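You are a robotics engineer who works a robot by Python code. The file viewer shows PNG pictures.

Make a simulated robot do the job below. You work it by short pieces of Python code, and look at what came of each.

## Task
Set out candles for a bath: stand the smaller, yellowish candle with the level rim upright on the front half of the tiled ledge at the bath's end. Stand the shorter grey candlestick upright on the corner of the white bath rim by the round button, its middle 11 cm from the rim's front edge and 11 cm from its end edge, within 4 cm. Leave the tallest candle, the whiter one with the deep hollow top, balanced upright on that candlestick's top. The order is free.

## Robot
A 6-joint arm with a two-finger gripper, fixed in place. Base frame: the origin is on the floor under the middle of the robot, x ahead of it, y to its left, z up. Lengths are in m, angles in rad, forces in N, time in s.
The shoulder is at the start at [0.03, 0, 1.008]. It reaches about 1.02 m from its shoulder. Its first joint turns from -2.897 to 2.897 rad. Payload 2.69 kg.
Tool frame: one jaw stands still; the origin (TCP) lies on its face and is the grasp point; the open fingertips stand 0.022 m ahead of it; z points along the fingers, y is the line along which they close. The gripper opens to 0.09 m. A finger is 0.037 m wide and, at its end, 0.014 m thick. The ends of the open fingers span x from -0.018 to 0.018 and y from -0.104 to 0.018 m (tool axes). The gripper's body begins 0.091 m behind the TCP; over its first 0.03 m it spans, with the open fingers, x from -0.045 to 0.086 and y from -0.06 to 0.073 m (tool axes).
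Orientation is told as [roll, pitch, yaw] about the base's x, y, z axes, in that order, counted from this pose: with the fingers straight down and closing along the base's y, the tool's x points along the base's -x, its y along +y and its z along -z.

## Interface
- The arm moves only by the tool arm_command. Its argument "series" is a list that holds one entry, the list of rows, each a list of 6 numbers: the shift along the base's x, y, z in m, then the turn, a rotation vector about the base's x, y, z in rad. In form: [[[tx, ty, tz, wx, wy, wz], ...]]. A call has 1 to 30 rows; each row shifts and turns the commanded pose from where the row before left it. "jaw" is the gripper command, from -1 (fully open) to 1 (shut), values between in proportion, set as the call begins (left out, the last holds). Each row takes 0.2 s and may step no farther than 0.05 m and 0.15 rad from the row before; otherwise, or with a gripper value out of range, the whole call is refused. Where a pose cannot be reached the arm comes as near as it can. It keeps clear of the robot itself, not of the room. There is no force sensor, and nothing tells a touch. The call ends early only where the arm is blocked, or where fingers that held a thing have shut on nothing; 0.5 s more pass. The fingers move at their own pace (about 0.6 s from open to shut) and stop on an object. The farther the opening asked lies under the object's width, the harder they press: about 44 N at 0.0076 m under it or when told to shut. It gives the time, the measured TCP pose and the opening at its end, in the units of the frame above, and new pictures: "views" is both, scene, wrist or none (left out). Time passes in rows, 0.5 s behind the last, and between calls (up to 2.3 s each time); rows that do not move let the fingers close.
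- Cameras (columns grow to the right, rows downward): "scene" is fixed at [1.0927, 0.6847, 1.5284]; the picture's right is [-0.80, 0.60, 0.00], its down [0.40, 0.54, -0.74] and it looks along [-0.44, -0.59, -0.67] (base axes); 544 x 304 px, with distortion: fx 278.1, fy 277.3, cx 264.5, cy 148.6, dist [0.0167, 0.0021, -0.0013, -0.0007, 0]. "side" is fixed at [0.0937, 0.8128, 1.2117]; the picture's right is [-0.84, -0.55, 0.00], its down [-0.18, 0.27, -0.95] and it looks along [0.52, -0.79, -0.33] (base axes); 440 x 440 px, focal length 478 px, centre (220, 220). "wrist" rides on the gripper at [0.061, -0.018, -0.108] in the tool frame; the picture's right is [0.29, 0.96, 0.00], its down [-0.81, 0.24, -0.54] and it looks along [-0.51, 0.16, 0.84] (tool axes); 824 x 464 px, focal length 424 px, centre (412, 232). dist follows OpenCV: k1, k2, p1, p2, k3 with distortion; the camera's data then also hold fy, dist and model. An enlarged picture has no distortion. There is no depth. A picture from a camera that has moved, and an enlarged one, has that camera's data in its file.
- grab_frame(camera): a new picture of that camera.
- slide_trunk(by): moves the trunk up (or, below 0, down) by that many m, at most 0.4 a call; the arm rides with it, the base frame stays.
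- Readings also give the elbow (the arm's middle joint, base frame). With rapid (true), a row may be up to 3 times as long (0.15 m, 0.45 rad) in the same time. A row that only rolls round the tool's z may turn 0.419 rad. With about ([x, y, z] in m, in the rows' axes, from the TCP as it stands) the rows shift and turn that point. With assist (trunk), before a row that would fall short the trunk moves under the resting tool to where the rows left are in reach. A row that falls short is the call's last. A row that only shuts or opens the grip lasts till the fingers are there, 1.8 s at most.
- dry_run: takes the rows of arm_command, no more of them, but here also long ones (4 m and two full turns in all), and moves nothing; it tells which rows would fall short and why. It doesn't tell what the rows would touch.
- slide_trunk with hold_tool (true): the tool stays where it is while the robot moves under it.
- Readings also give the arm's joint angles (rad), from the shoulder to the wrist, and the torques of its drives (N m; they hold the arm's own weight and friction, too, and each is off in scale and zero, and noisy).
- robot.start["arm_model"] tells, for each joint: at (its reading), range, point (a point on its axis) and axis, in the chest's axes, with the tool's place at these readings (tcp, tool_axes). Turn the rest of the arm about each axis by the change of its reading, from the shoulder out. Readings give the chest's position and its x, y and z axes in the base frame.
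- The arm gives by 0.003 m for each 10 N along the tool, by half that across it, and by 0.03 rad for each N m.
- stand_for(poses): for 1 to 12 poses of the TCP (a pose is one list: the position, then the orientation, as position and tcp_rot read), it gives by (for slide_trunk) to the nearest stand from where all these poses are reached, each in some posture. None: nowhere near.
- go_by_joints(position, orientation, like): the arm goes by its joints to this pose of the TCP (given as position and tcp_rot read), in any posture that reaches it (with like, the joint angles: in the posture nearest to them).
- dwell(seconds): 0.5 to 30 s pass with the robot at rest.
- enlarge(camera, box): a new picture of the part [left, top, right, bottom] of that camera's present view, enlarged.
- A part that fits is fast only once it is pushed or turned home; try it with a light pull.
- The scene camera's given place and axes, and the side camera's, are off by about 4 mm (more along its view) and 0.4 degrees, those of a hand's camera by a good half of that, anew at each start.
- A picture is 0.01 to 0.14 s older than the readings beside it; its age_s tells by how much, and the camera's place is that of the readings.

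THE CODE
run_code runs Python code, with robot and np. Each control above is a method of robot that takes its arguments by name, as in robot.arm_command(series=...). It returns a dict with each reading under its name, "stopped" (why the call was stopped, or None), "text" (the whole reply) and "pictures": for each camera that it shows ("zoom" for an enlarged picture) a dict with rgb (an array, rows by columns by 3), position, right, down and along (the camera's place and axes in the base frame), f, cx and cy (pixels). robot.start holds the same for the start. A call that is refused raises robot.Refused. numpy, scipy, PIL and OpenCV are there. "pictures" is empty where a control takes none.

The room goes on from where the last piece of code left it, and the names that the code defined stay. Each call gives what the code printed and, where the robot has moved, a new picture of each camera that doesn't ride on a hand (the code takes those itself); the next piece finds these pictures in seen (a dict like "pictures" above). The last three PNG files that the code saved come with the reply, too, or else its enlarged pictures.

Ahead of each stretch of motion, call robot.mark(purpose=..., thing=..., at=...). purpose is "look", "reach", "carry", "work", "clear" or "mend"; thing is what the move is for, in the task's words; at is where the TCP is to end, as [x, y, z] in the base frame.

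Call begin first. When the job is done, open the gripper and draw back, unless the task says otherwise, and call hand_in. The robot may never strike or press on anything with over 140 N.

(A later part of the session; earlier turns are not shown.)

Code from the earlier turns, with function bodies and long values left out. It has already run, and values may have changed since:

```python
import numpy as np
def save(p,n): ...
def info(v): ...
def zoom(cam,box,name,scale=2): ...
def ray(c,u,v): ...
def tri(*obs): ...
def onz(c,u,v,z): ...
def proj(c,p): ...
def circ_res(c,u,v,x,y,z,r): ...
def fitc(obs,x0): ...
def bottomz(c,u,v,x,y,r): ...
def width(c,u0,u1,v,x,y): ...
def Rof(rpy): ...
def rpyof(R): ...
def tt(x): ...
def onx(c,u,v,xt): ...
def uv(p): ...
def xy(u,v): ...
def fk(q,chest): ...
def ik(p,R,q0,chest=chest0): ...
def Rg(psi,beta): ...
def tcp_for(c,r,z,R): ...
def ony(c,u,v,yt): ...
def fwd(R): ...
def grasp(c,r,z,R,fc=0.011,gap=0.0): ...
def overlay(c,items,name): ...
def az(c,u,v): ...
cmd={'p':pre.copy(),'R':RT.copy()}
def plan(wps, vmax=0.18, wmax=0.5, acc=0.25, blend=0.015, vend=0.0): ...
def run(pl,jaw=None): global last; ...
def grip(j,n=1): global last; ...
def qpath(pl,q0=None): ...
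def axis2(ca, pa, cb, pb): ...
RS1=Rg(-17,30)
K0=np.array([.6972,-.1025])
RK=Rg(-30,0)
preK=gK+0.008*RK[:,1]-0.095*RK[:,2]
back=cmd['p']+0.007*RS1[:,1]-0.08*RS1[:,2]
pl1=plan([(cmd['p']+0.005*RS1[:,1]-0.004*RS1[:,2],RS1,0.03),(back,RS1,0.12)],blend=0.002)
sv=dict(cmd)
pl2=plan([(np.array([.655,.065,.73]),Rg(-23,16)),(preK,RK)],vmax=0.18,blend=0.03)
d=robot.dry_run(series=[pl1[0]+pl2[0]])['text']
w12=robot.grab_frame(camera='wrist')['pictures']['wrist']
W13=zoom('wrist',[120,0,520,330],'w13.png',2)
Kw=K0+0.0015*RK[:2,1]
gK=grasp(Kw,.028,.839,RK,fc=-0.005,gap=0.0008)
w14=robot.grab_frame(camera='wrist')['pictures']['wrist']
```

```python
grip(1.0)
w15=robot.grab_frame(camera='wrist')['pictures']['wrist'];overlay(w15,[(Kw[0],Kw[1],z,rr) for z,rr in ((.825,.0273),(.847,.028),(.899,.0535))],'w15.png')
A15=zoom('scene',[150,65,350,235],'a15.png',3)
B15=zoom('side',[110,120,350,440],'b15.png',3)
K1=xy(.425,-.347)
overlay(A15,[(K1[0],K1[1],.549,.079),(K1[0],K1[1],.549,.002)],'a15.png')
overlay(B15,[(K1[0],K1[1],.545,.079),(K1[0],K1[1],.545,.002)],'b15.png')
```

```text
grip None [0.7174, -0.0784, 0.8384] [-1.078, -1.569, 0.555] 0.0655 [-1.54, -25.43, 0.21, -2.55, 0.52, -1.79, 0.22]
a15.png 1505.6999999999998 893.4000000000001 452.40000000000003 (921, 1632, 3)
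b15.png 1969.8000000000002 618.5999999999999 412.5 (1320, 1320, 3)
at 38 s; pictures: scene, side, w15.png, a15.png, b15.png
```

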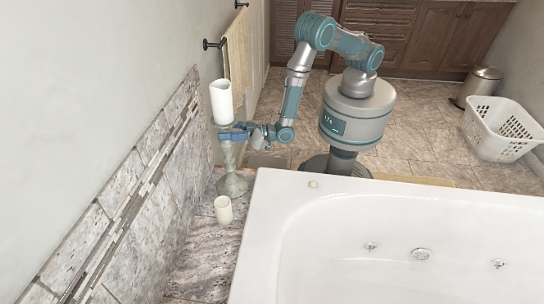

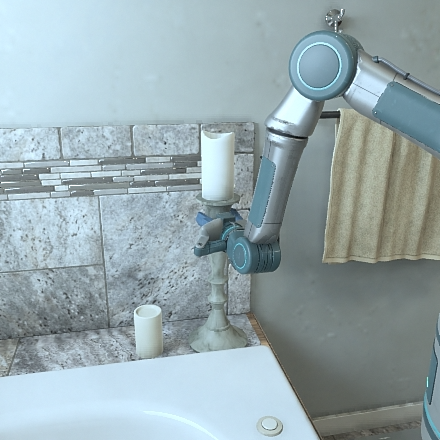

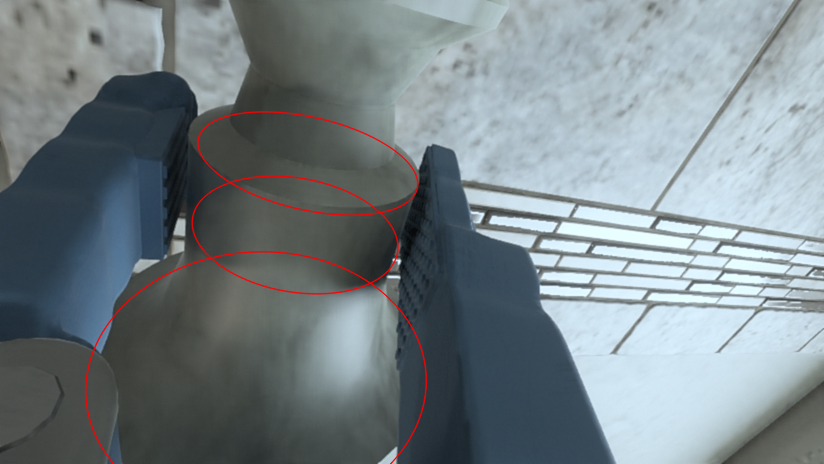

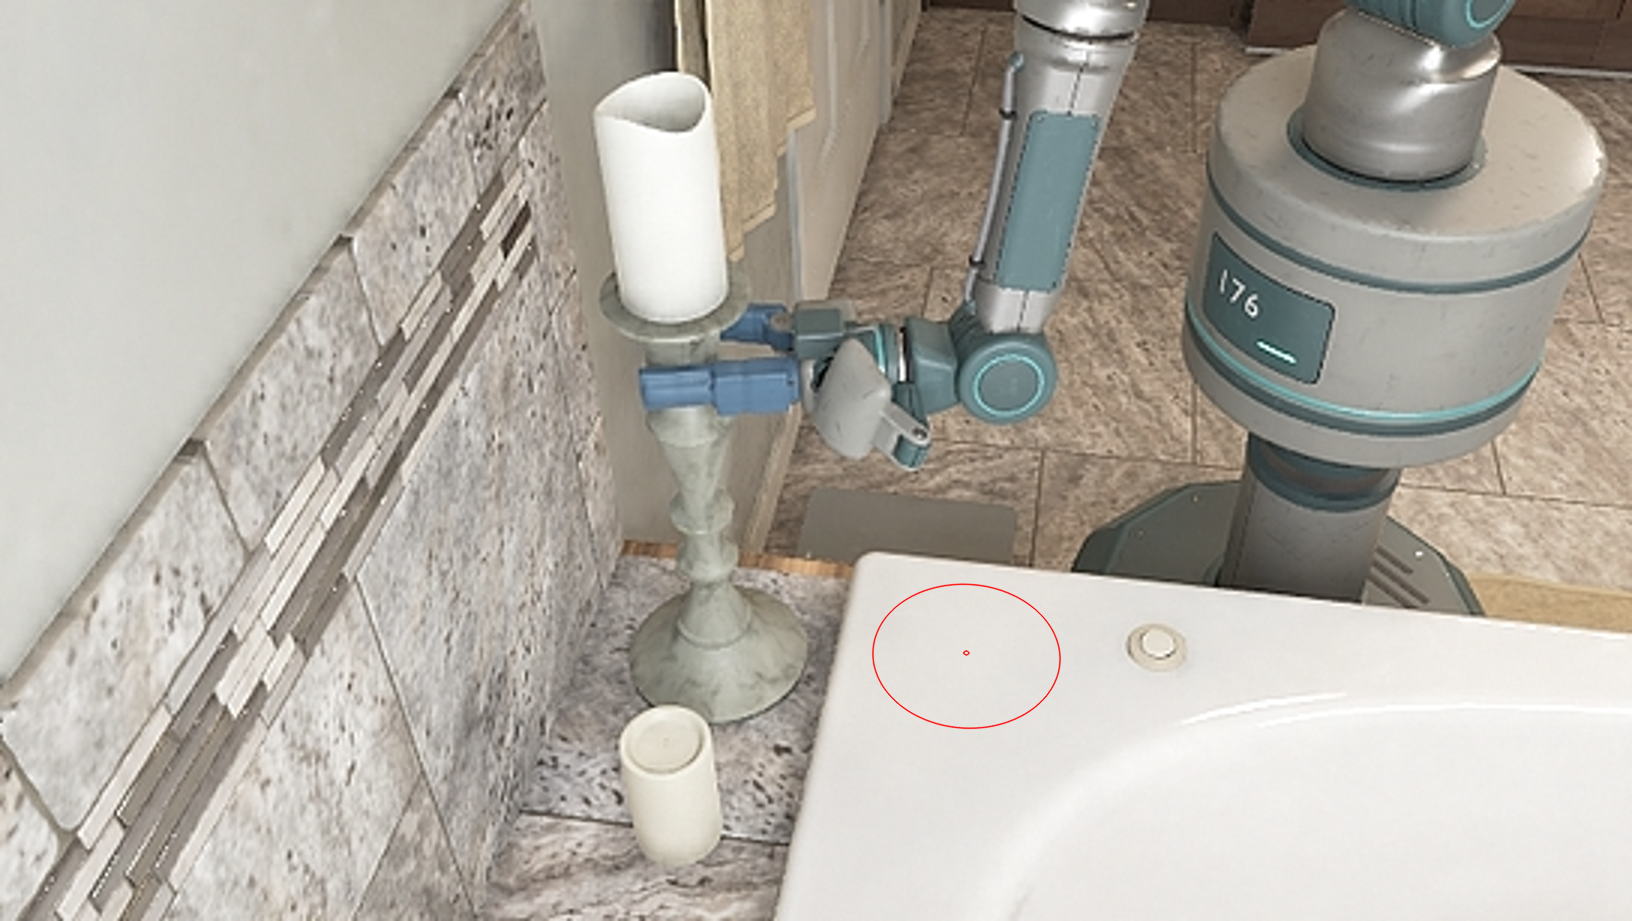

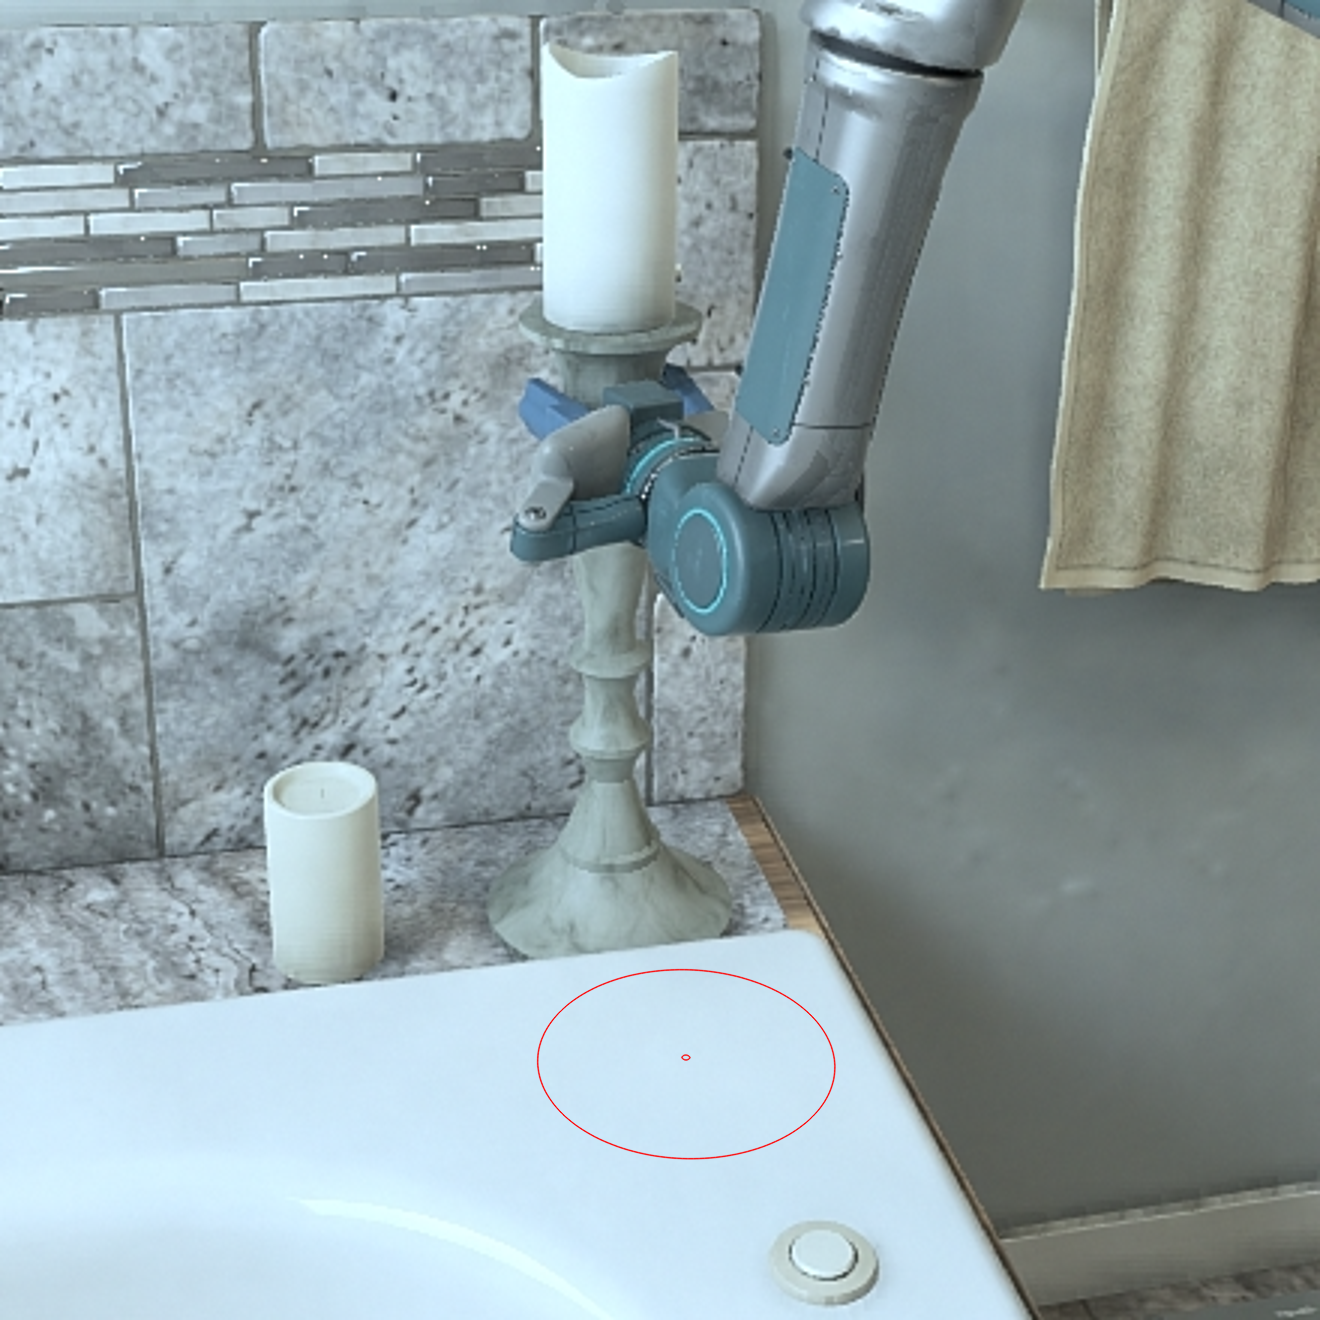

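```python
dK=K1-K0
putK=gK+np.r_[dK,0.0497]
robot.mark(purpose='carry',thing='grey candlestick with the tallest candle on top',at=[float(a) for a in putK])
run(plan([(gK+[0,0,0.012],RK)],vmax=0.02,acc=0.05))
w16=robot.grab_frame(camera='wrist')['pictures']['wrist'];save(w16,'w16.png')
A16=zoom('scene',[150,65,350,235],'a16.png',3)
B16=zoom('side',[110,120,350,440],'b16.png',3)
```

```text
6 rows; stopped None pos [0.7169, -0.0786, 0.8512] err [0.0002 0.0002 0.0002] rot [0.99, -1.569, -1.512] w 0.0655 
 q [-0.084, 0.956, 0.0, 1.957, 0.618, -1.386, -0.127] tau [-3.45, -33.68, 0.21, -6.89, -0.44, -4.44, -0.2]
a16.png 1505.6999999999998 893.4000000000001 452.40000000000003 (921, 1632, 3)
b16.png 1969.8000000000002 618.5999999999999 412.5 (1320, 1320, 3)
at 40 s; pictures: scene, side, w16.png, a16.png, b16.png
```

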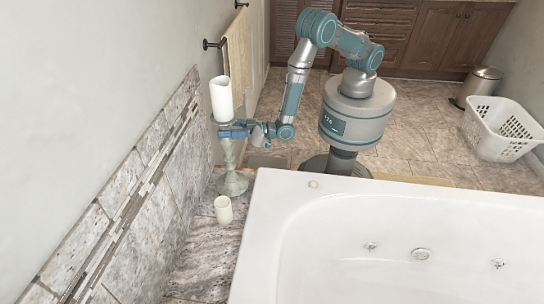

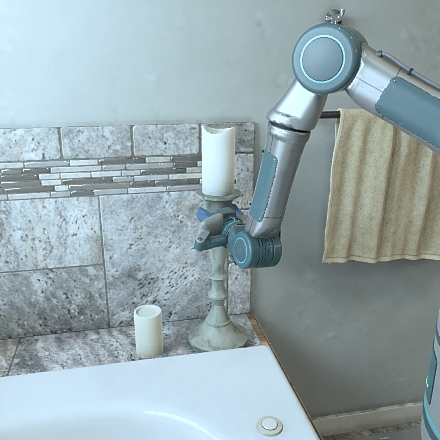

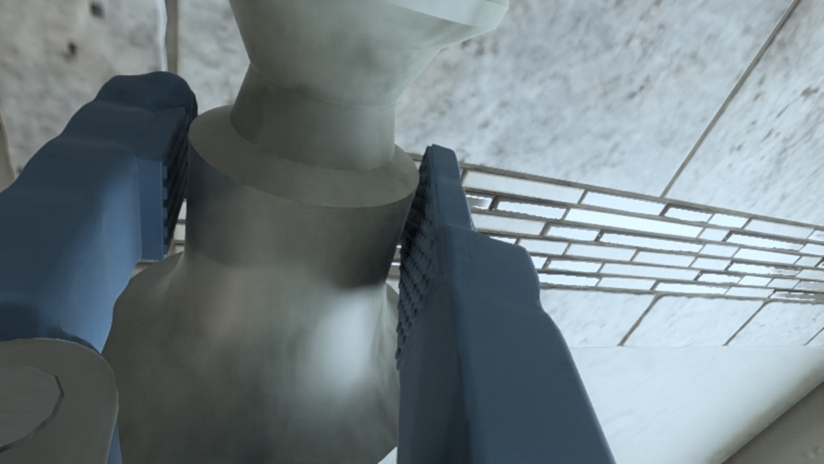

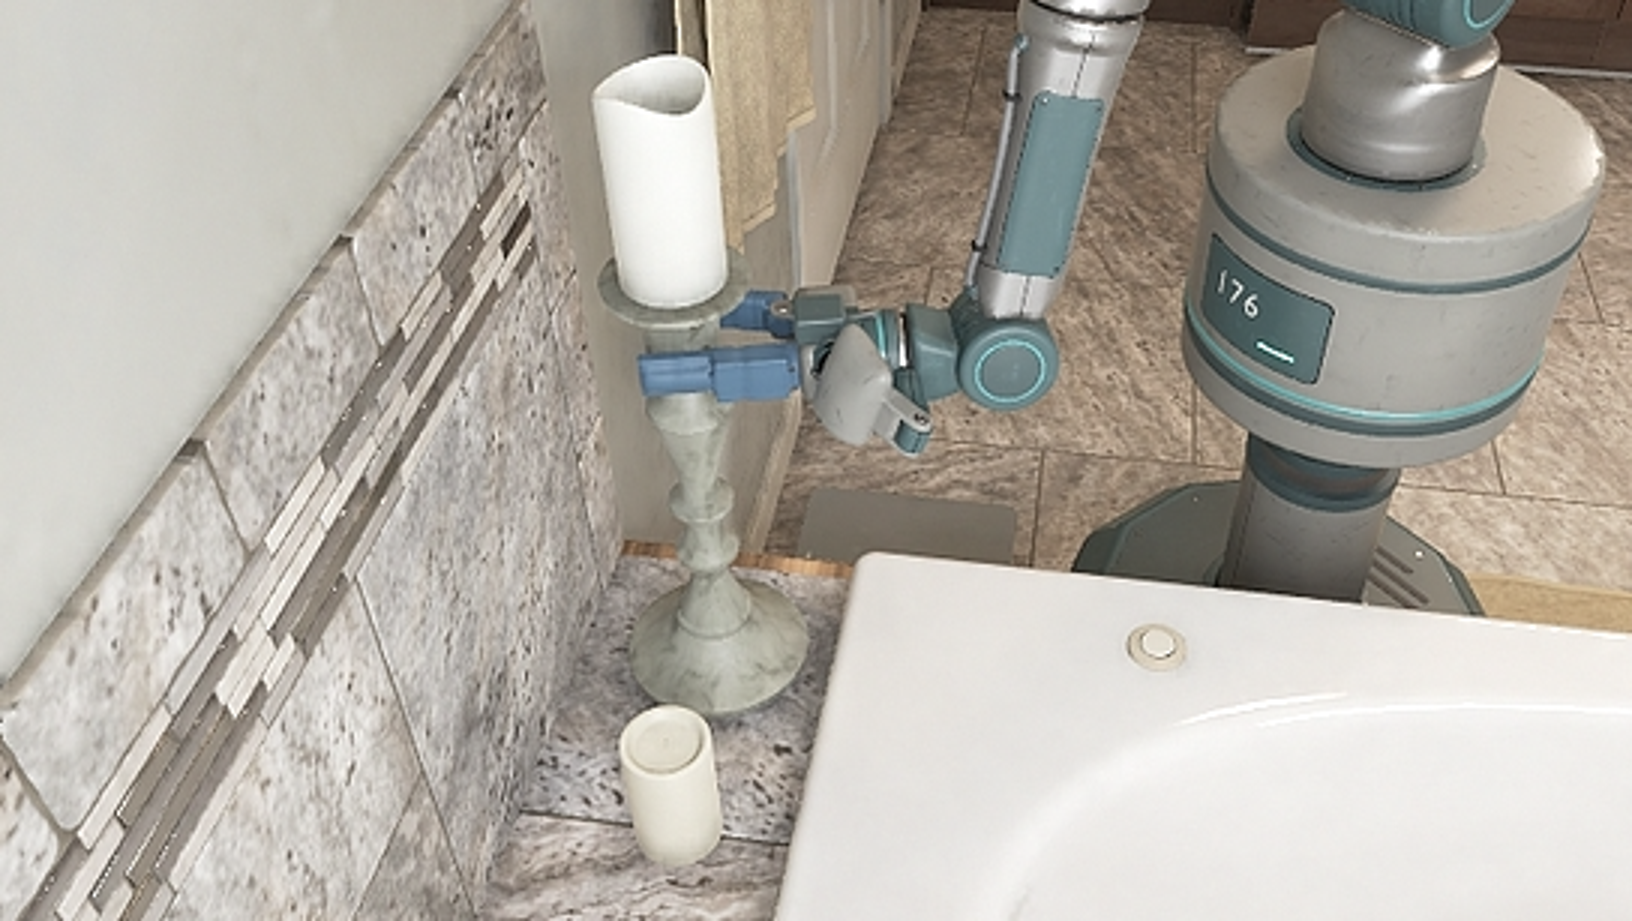

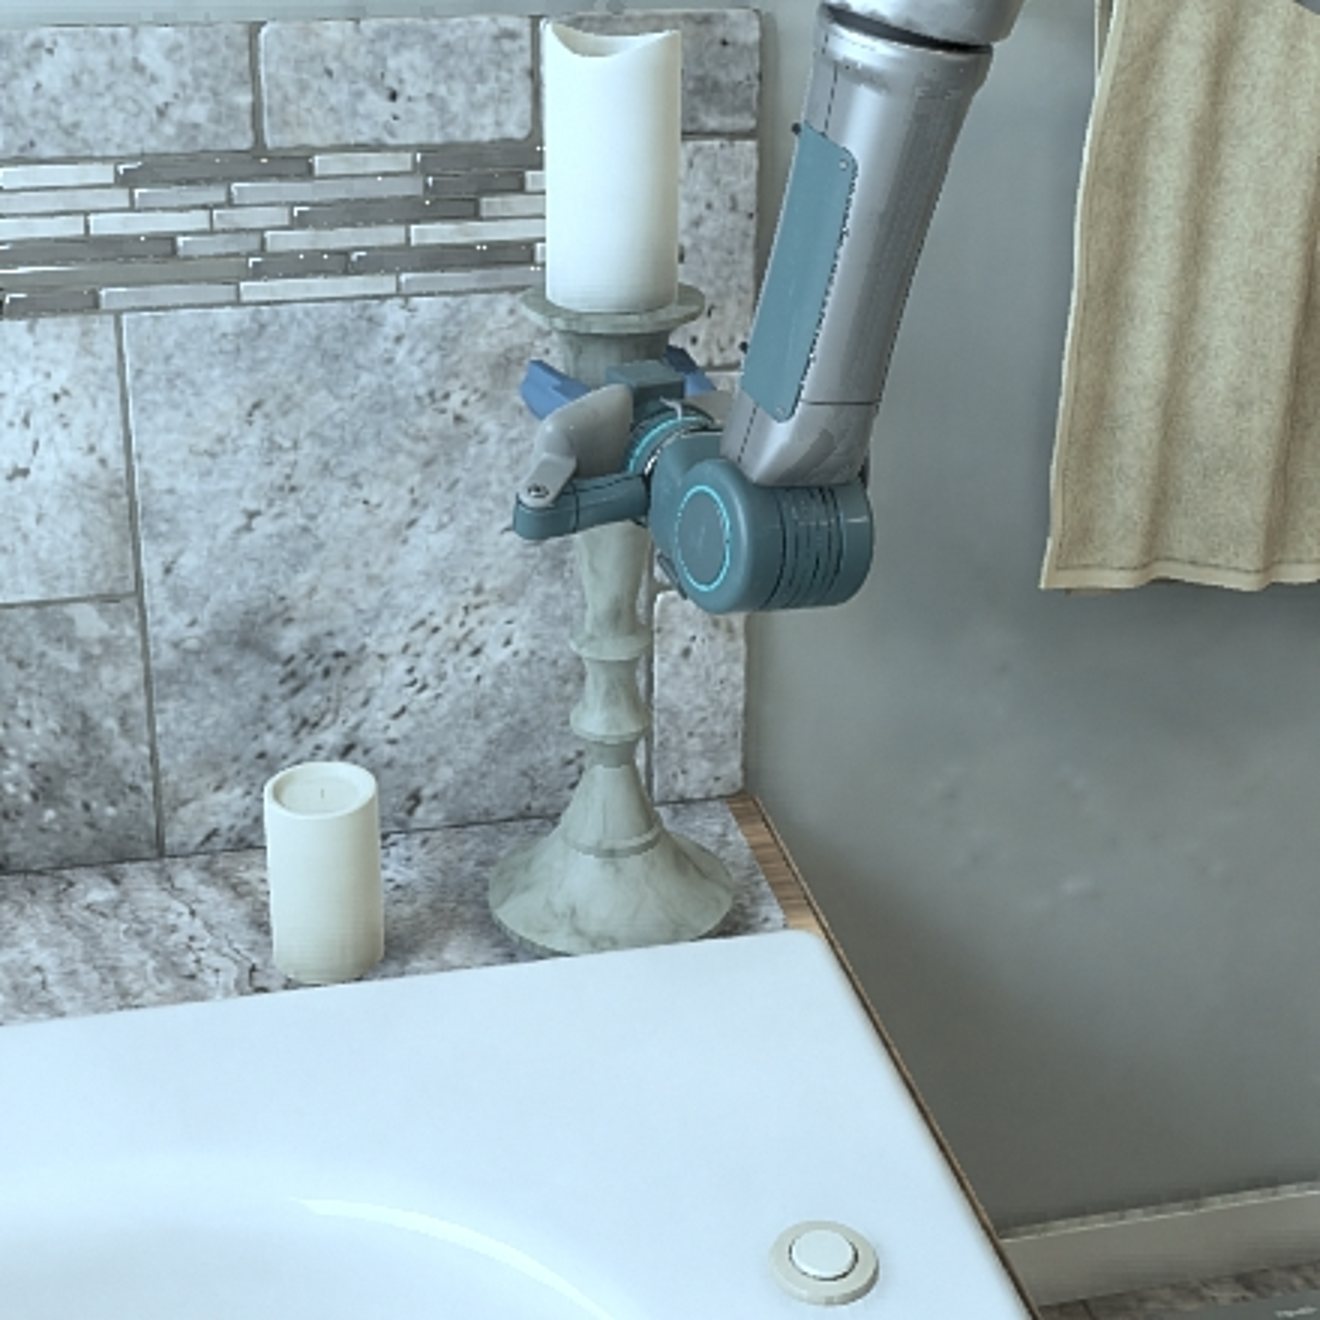

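```python
pl=plan([(gK+[0,0,0.082],RK),(np.r_[putK[:2],gK[2]+0.08],RK),(putK+[0,0,0.008],RK,0.04)],vmax=0.07,acc=0.06,blend=0.01)
for (p,R),qq in zip(pl[1],qpath(pl)):
    c=K0+(p-gK)[:2];print(uv(c),'edge v',round(uv(c)[1]+.079,3),'above rim',round(p[2]-gK[2]-.0497,3),qq)
print(ik(putK-0.11*RK[:,2]+0.01*RK[:,1],RK,qq))
d=robot.dry_run(series=[pl[0]])['text'];print(d)
if 'every row' in d: run(pl)
w17=robot.grab_frame(camera='wrist')['pictures']['wrist'];save(w17,'w17.png')
A17=zoom('scene',[190,60,390,215],'a17.png',3)
B17=zoom('side',[110,110,350,440],'b17.png',3)
overlay(A17,[(K1[0],K1[1],.549+.008,.079)],'a17.png')
overlay(B17,[(K1[0],K1[1],.545+.008,.079)],'b17.png')
```

```text
[ 0.4205 -0.5655] edge v -0.486 above rim -0.038 [-0.0884  0.967  -0.      1.9432  0.6251 -1.382  -0.1349]
[ 0.4205 -0.5655] edge v -0.486 above rim -0.037 [-0.0884  0.9643 -0.      1.9444  0.6253 -1.3807 -0.1358]
[ 0.4205 -0.5655] edge v -0.486 above rim -0.033 [-0.0884  0.9562 -0.      1.9479  0.6258 -1.377  -0.1386]
[ 0.4205 -0.5655] edge v -0.486 above rim -0.027 [-0.0884  0.9427  0.      1.9537  0.6267 -1.3707 -0.1432]
[ 0.4205 -0.5655] edge v -0.486 above rim -0.019 [-0.0884  0.9238  0.      1.9613  0.6281 -1.3616 -0.1499]
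[ 0.4205 -0.5655] edge v -0.486 above rim -0.009 [-0.0884  0.8996  0.      1.9705  0.63   -1.3495 -0.1589]
[ 0.4205 -0.5655] edge v -0.486 above rim 0.004 [-0.0884  0.8702  0.      1.9809  0.6326 -1.3341 -0.1705]
[ 0.4205 -0.5651] edge v -0.486 above rim 0.018 [-0.0889  0.8383 -0.      1.9915  0.6363 -1.3172 -0.1836]
[ 0.4206 -0.5598] edge v -0.481 above rim 0.03 [-0.0977  0.8072  0.      2.0099  0.6472 -1.3086 -0.1937]
[ 0.4209 -0.5464] edge v -0.467 above rim 0.032 [-0.12    0.7931 -0.      2.0373  0.6678 -1.3234 -0.1911]
[ 0.4212 -0.5327] edge v -0.454 above rim 0.032 [-0.1438  0.7849 -0.      2.0629  0.6892 -1.3414 -0.1855]
[ 0.4215 -0.519 ] edge v -0.44 above rim 0.032 [-0.1685  0.7776 -0.      2.0873  0.7115 -1.3589 -0.1797]
[ 0.4218 -0.5053] edge v -0.426 above rim 0.032 [-0.1939  0.7707  0.      2.1106  0.7349 -1.3757 -0.1738]
[ 0.422  -0.4916] edge v -0.413 above rim 0.032 [-0.2203  0.7644  0.      2.1327  0.7593 -1.3917 -0.1677]
[ 0.4223 -0.4778] edge v -0.399 above rim 0.031 [-0.2475  0.7585  0.      2.1538  0.7847 -1.4071 -0.1616]
[ 0.4226 -0.4641] edge v -0.385 above rim 0.031 [-0.2756  0.7532  0.      2.1737  0.8111 -1.4217 -0.1554]
[ 0.4229 -0.4504] edge v -0.371 above rim 0.031 [-0.3045  0.7484  0.      2.1924  0.8386 -1.4355 -0.1493]
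[ 0.4232 -0.4367] edge v -0.358 above rim 0.031 [-0.3343  0.744  -0.      2.2099  0.867  -1.4485 -0.1431]
[ 0.4234 -0.423 ] edge v -0.344 above rim 0.031 [-0.365   0.74   -0.      2.2262  0.8965 -1.4606 -0.1371]
[ 0.4237 -0.4093] edge v -0.33 above rim 0.031 [-0.3964  0.7366  0.      2.2412  0.9269 -1.4719 -0.1312]
[ 0.424  -0.3955] edge v -0.317 above rim 0.031 [-0.4287  0.7335  0.      2.255   0.9582 -1.4823 -0.1255]
[ 0.4243 -0.3818] edge v -0.303 above rim 0.031 [-0.4617  0.7308 -0.      2.2674  0.9903 -1.4918 -0.1201]
[ 0.4246 -0.3686] edge v -0.29 above rim 0.03 [-0.494   0.7288 -0.      2.2781  1.022  -1.5002 -0.1151]
[ 0.4248 -0.3577] edge v -0.279 above rim 0.03 [-0.5212  0.7294 -0.      2.2856  1.0486 -1.5074 -0.11  ]
[ 0.4249 -0.3503] edge v -0.271 above rim 0.025 [-0.54    0.7395  0.      2.2877  1.0667 -1.5154 -0.1004]
[ 0.425  -0.3477] edge v -0.269 above rim 0.018 [-0.5466  0.7588  0.      2.2842  1.0726 -1.5235 -0.087 ]
[ 0.425  -0.3472] edge v -0.268 above rim 0.013 [-0.5479  0.7745  0.      2.28    1.0735 -1.5292 -0.0768]
[ 0.425 -0.347] edge v -0.268 above rim 0.009 [-0.5482  0.784  -0.      2.2773  1.0735 -1.5324 -0.0709]
[ 0.425 -0.347] edge v -0.268 above rim 0.008 [-0.5483  0.7872  0.      2.2763  1.0735 -1.5335 -0.0689]
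(array([-0.8298,  0.7959, -0.    ,  2.3513,  1.3538, -1.5721,  0.0052]), np.float64(1.5731860258938468e-13))
every row is in reach
28 rows; stopped None pos [0.5644, 0.079, 0.897] err [-0.001   0.0001  0.0003] rot [2.161, -1.57, -2.682] w 0.0655 
 q [-0.543, 0.778, 0.0, 2.288, 1.068, -1.538, -0.061] tau [-2.9, -26.94, 0.16, -2.7, -0.27, -4.46, -0.27]
a17.png 1651.8000000000002 664.8 525.9000000000001 (921, 1632, 3)
b17.png 1910.1000000000001 620.0999999999999 440.09999999999997 (1320, 1320, 3)
at 46 s; pictures: scene, side, w17.png, a17.png, b17.png
```

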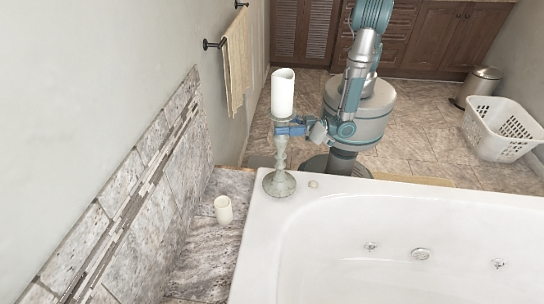

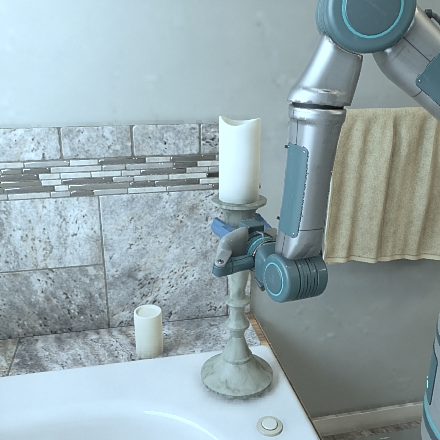

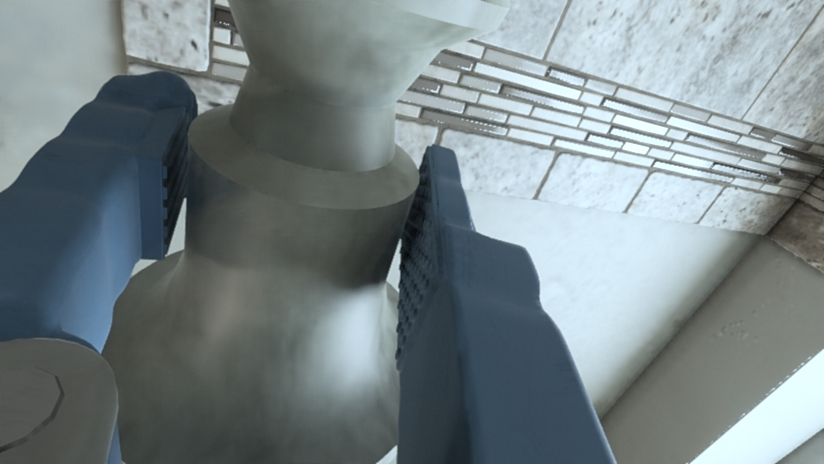

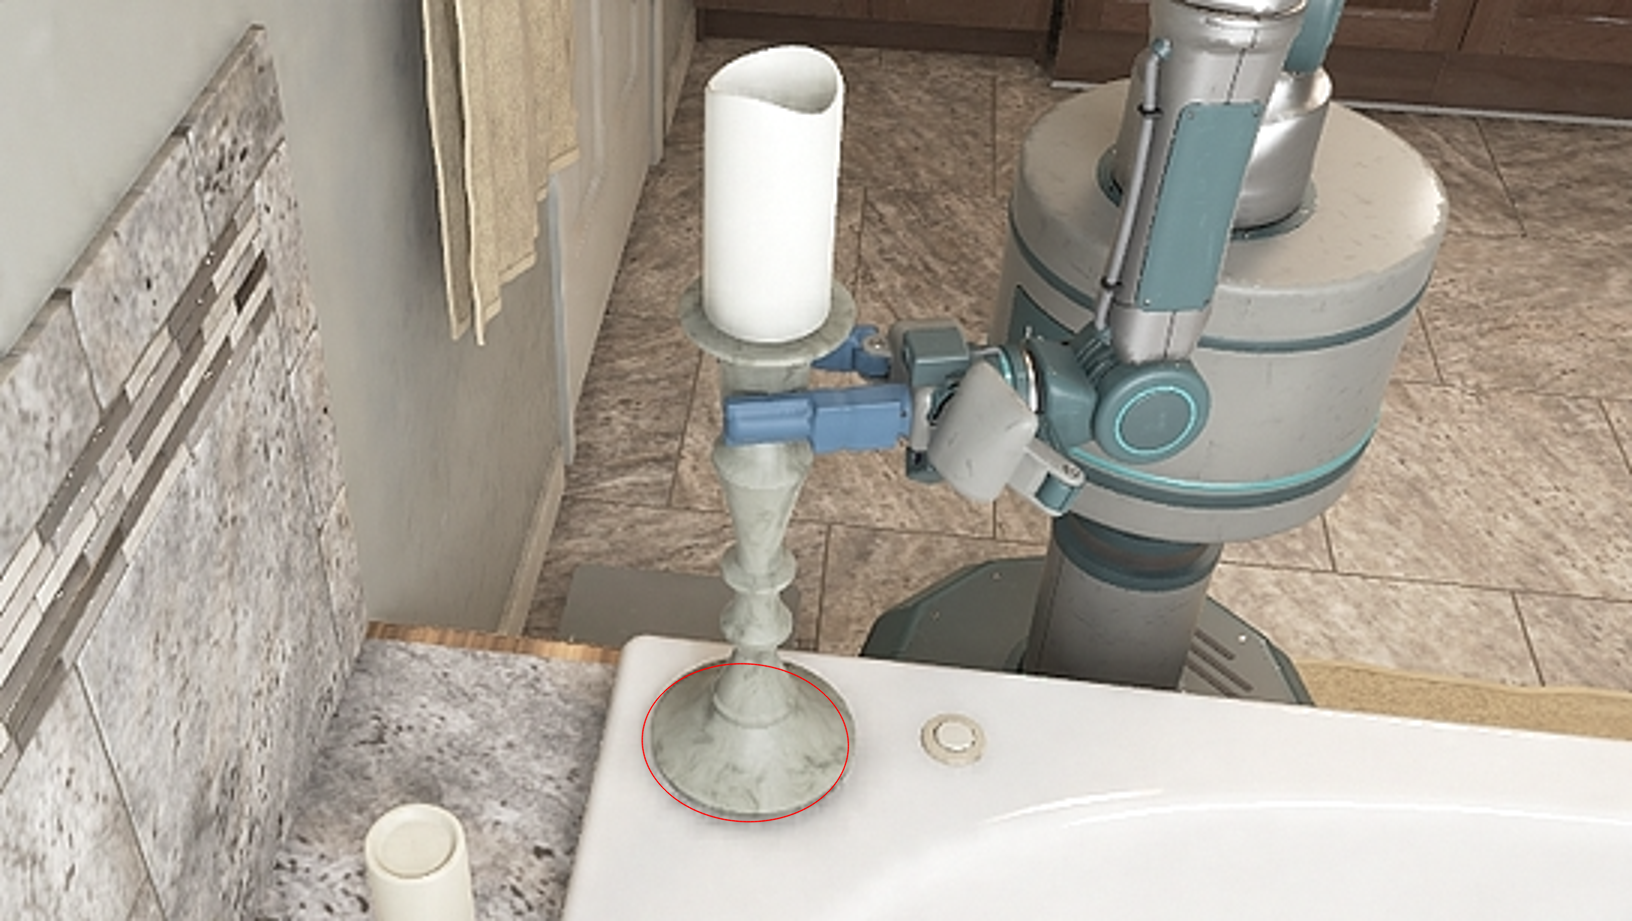

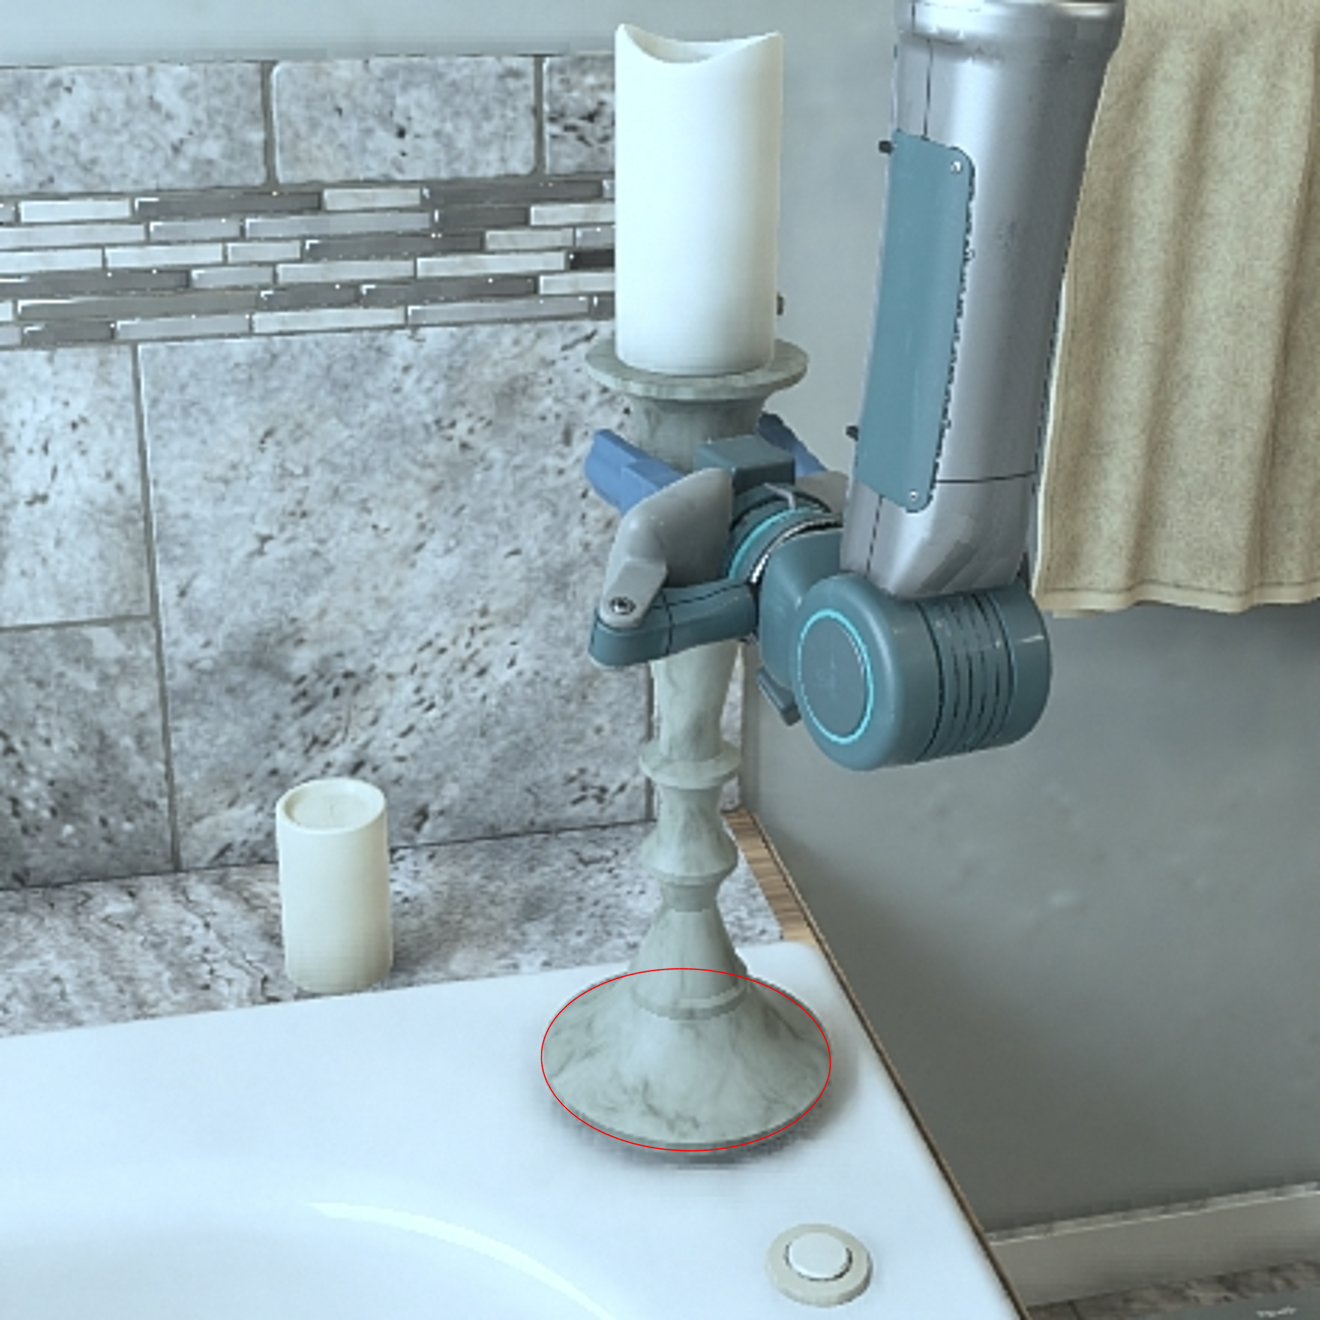

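```python
run(plan([(cmd['p']+[0,0,-0.0105],RK)],vmax=0.012,acc=0.04))
A18=zoom('scene',[190,60,390,215],'a18.png',3)
B18=zoom('side',[110,110,350,440],'b18.png',3)
```

```text
6 rows; stopped None pos [0.5658, 0.0816, 0.8903] err [0.0004 0.0027 0.0041] rot [-2.894, -1.568, 2.371] w 0.0655 
 q [-0.545, 0.803, 0.0, 2.278, 1.068, -1.546, -0.052] tau [-1.05, -21.62, 0.19, -0.76, 0.43, -1.56, -0.11]
a18.png 1651.8000000000002 664.8 525.9000000000001 (921, 1632, 3)
b18.png 1910.1000000000001 620.0999999999999 440.09999999999997 (1320, 1320, 3)
at 47 s; pictures: scene, side, a18.png, b18.png
```

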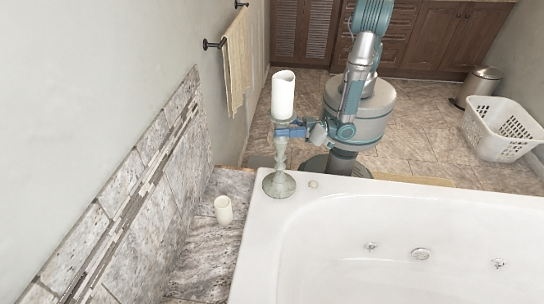

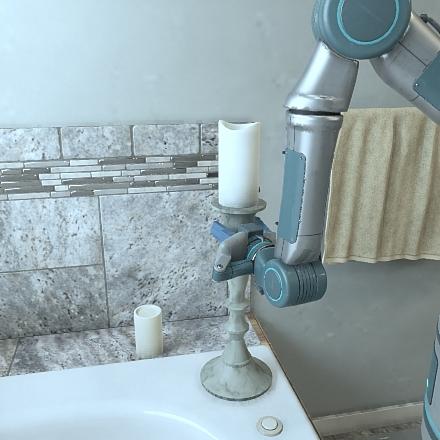

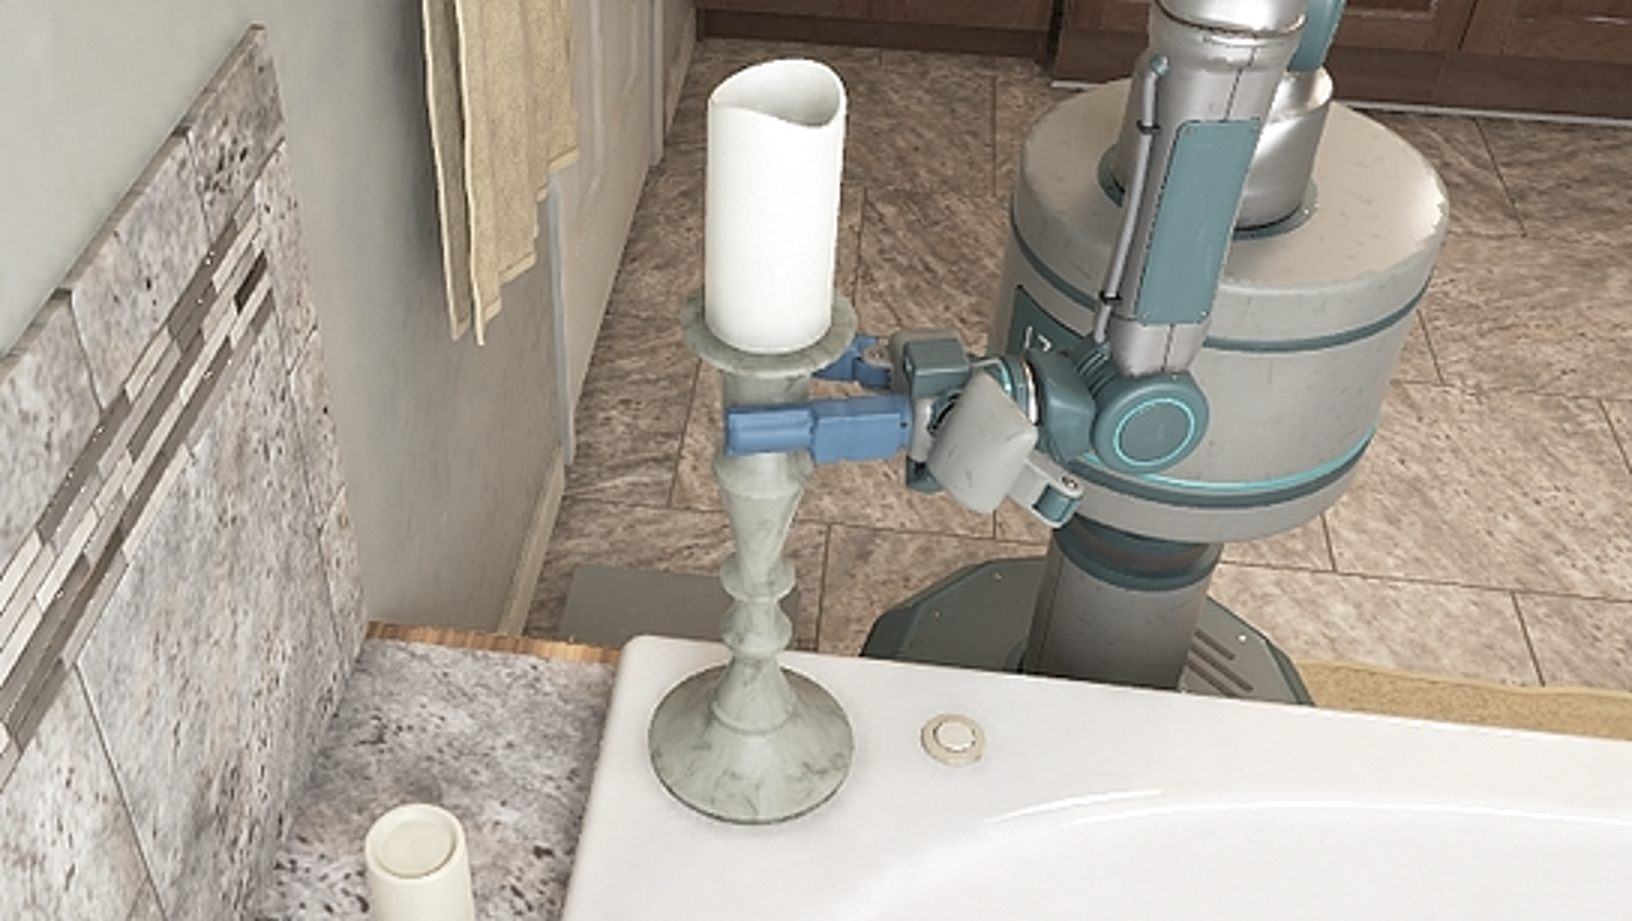

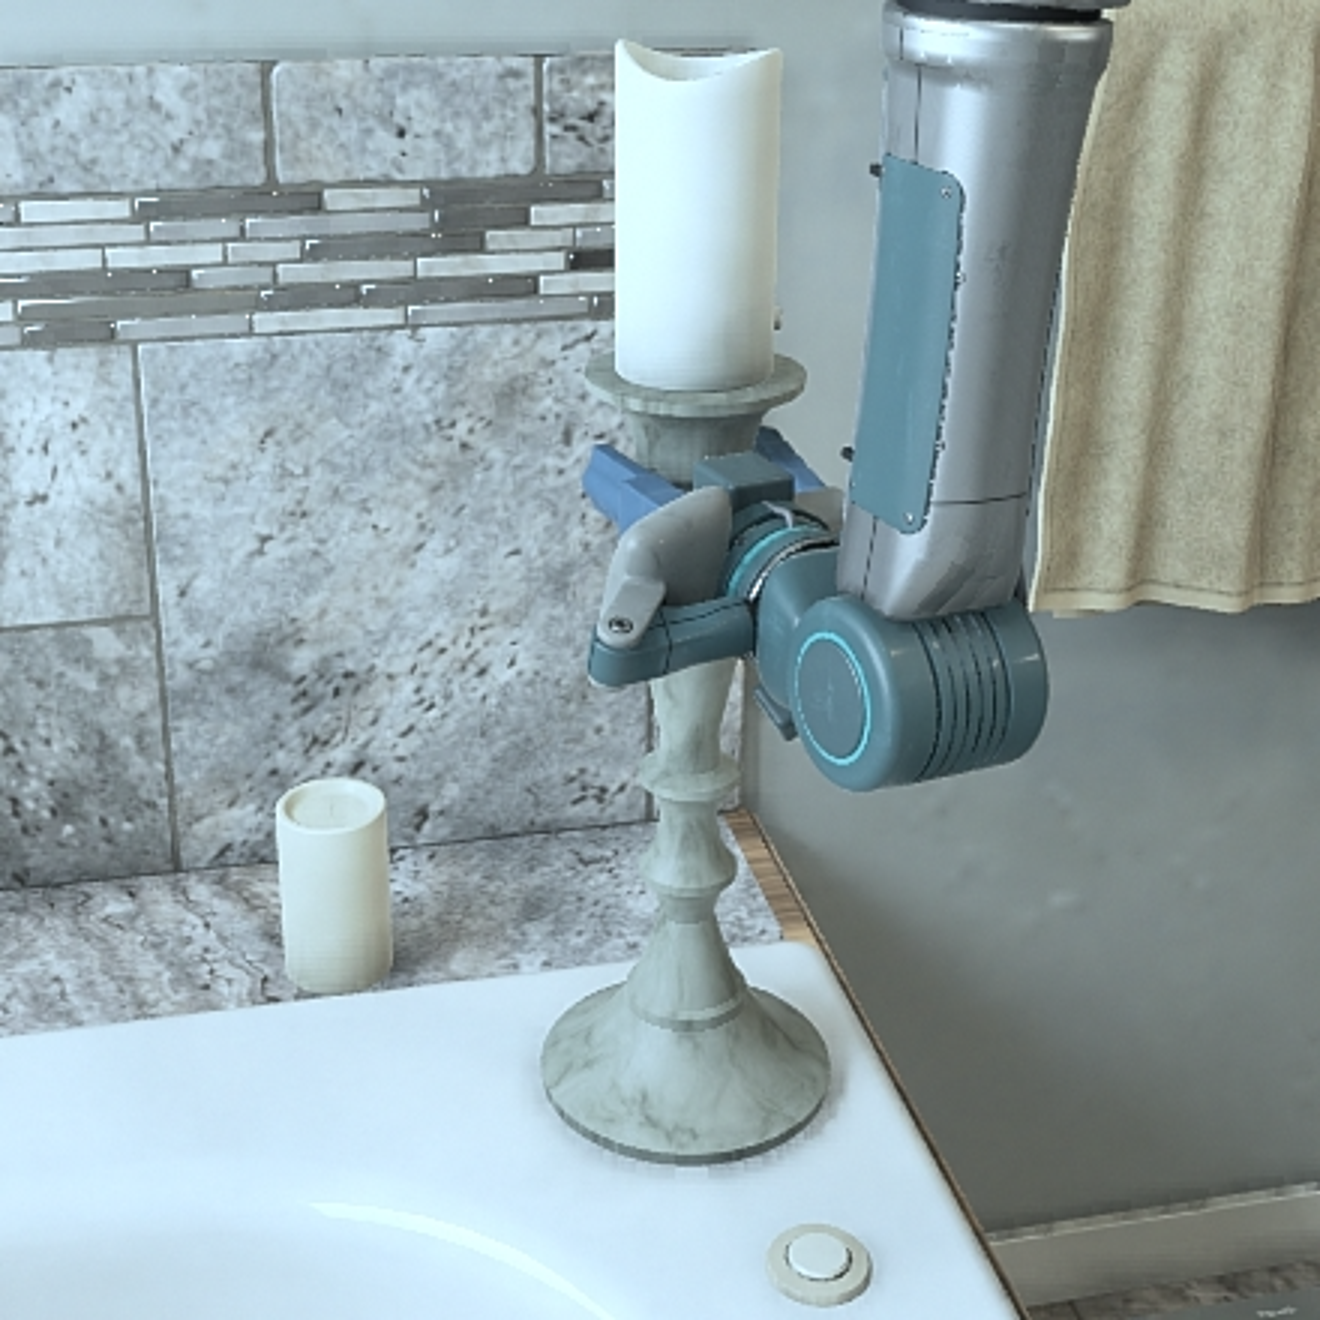

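```python
end=cmd['p']+0.02*RK[:,1]-0.14*RK[:,2]+[0,0,0.003]
pl=plan([(cmd['p']+0.011*RK[:,1]+[0,0,0.003],RK,0.012),(end,RK,0.1)],acc=0.15,blend=0.002)
d=robot.dry_run(series=[pl[0]])['text'];print(d)
if 'every row' in d:
    robot.mark(purpose='clear',thing='grey candlestick',at=[float(a) for a in end])
    run(pl,jaw=-1.0)
A19=zoom('scene',[170,55,390,240],'a19.png',3)
B19=zoom('side',[110,110,350,440],'b19.png',3)
A20=zoom('scene',[235,155,335,211],'a20.png',3)
```

```text
every row is in reach
15 rows; stopped None pos [0.4546, 0.1659, 0.8886] err [ 0.0005 -0.0003 -0.0006] rot [-0.94, -1.569, 0.415] w 0.0897 
 q [-0.92, 0.791, 0.0, 2.349, 1.443, -1.571, 0.0] tau [-2.64, -20.05, 0.31, 0.11, 0.09, -1.61, 0.16]
a19.png 1384.1999999999998 738.5999999999999 465.29999999999995 (921, 1632, 3)
b19.png 1910.1000000000001 620.0999999999999 440.09999999999997 (1320, 1320, 3)
a20.png 4541.4 481.5 -103.19999999999999 (921, 1632, 3)
at 51 s; pictures: scene, side, a19.png, b19.png, a20.png
```

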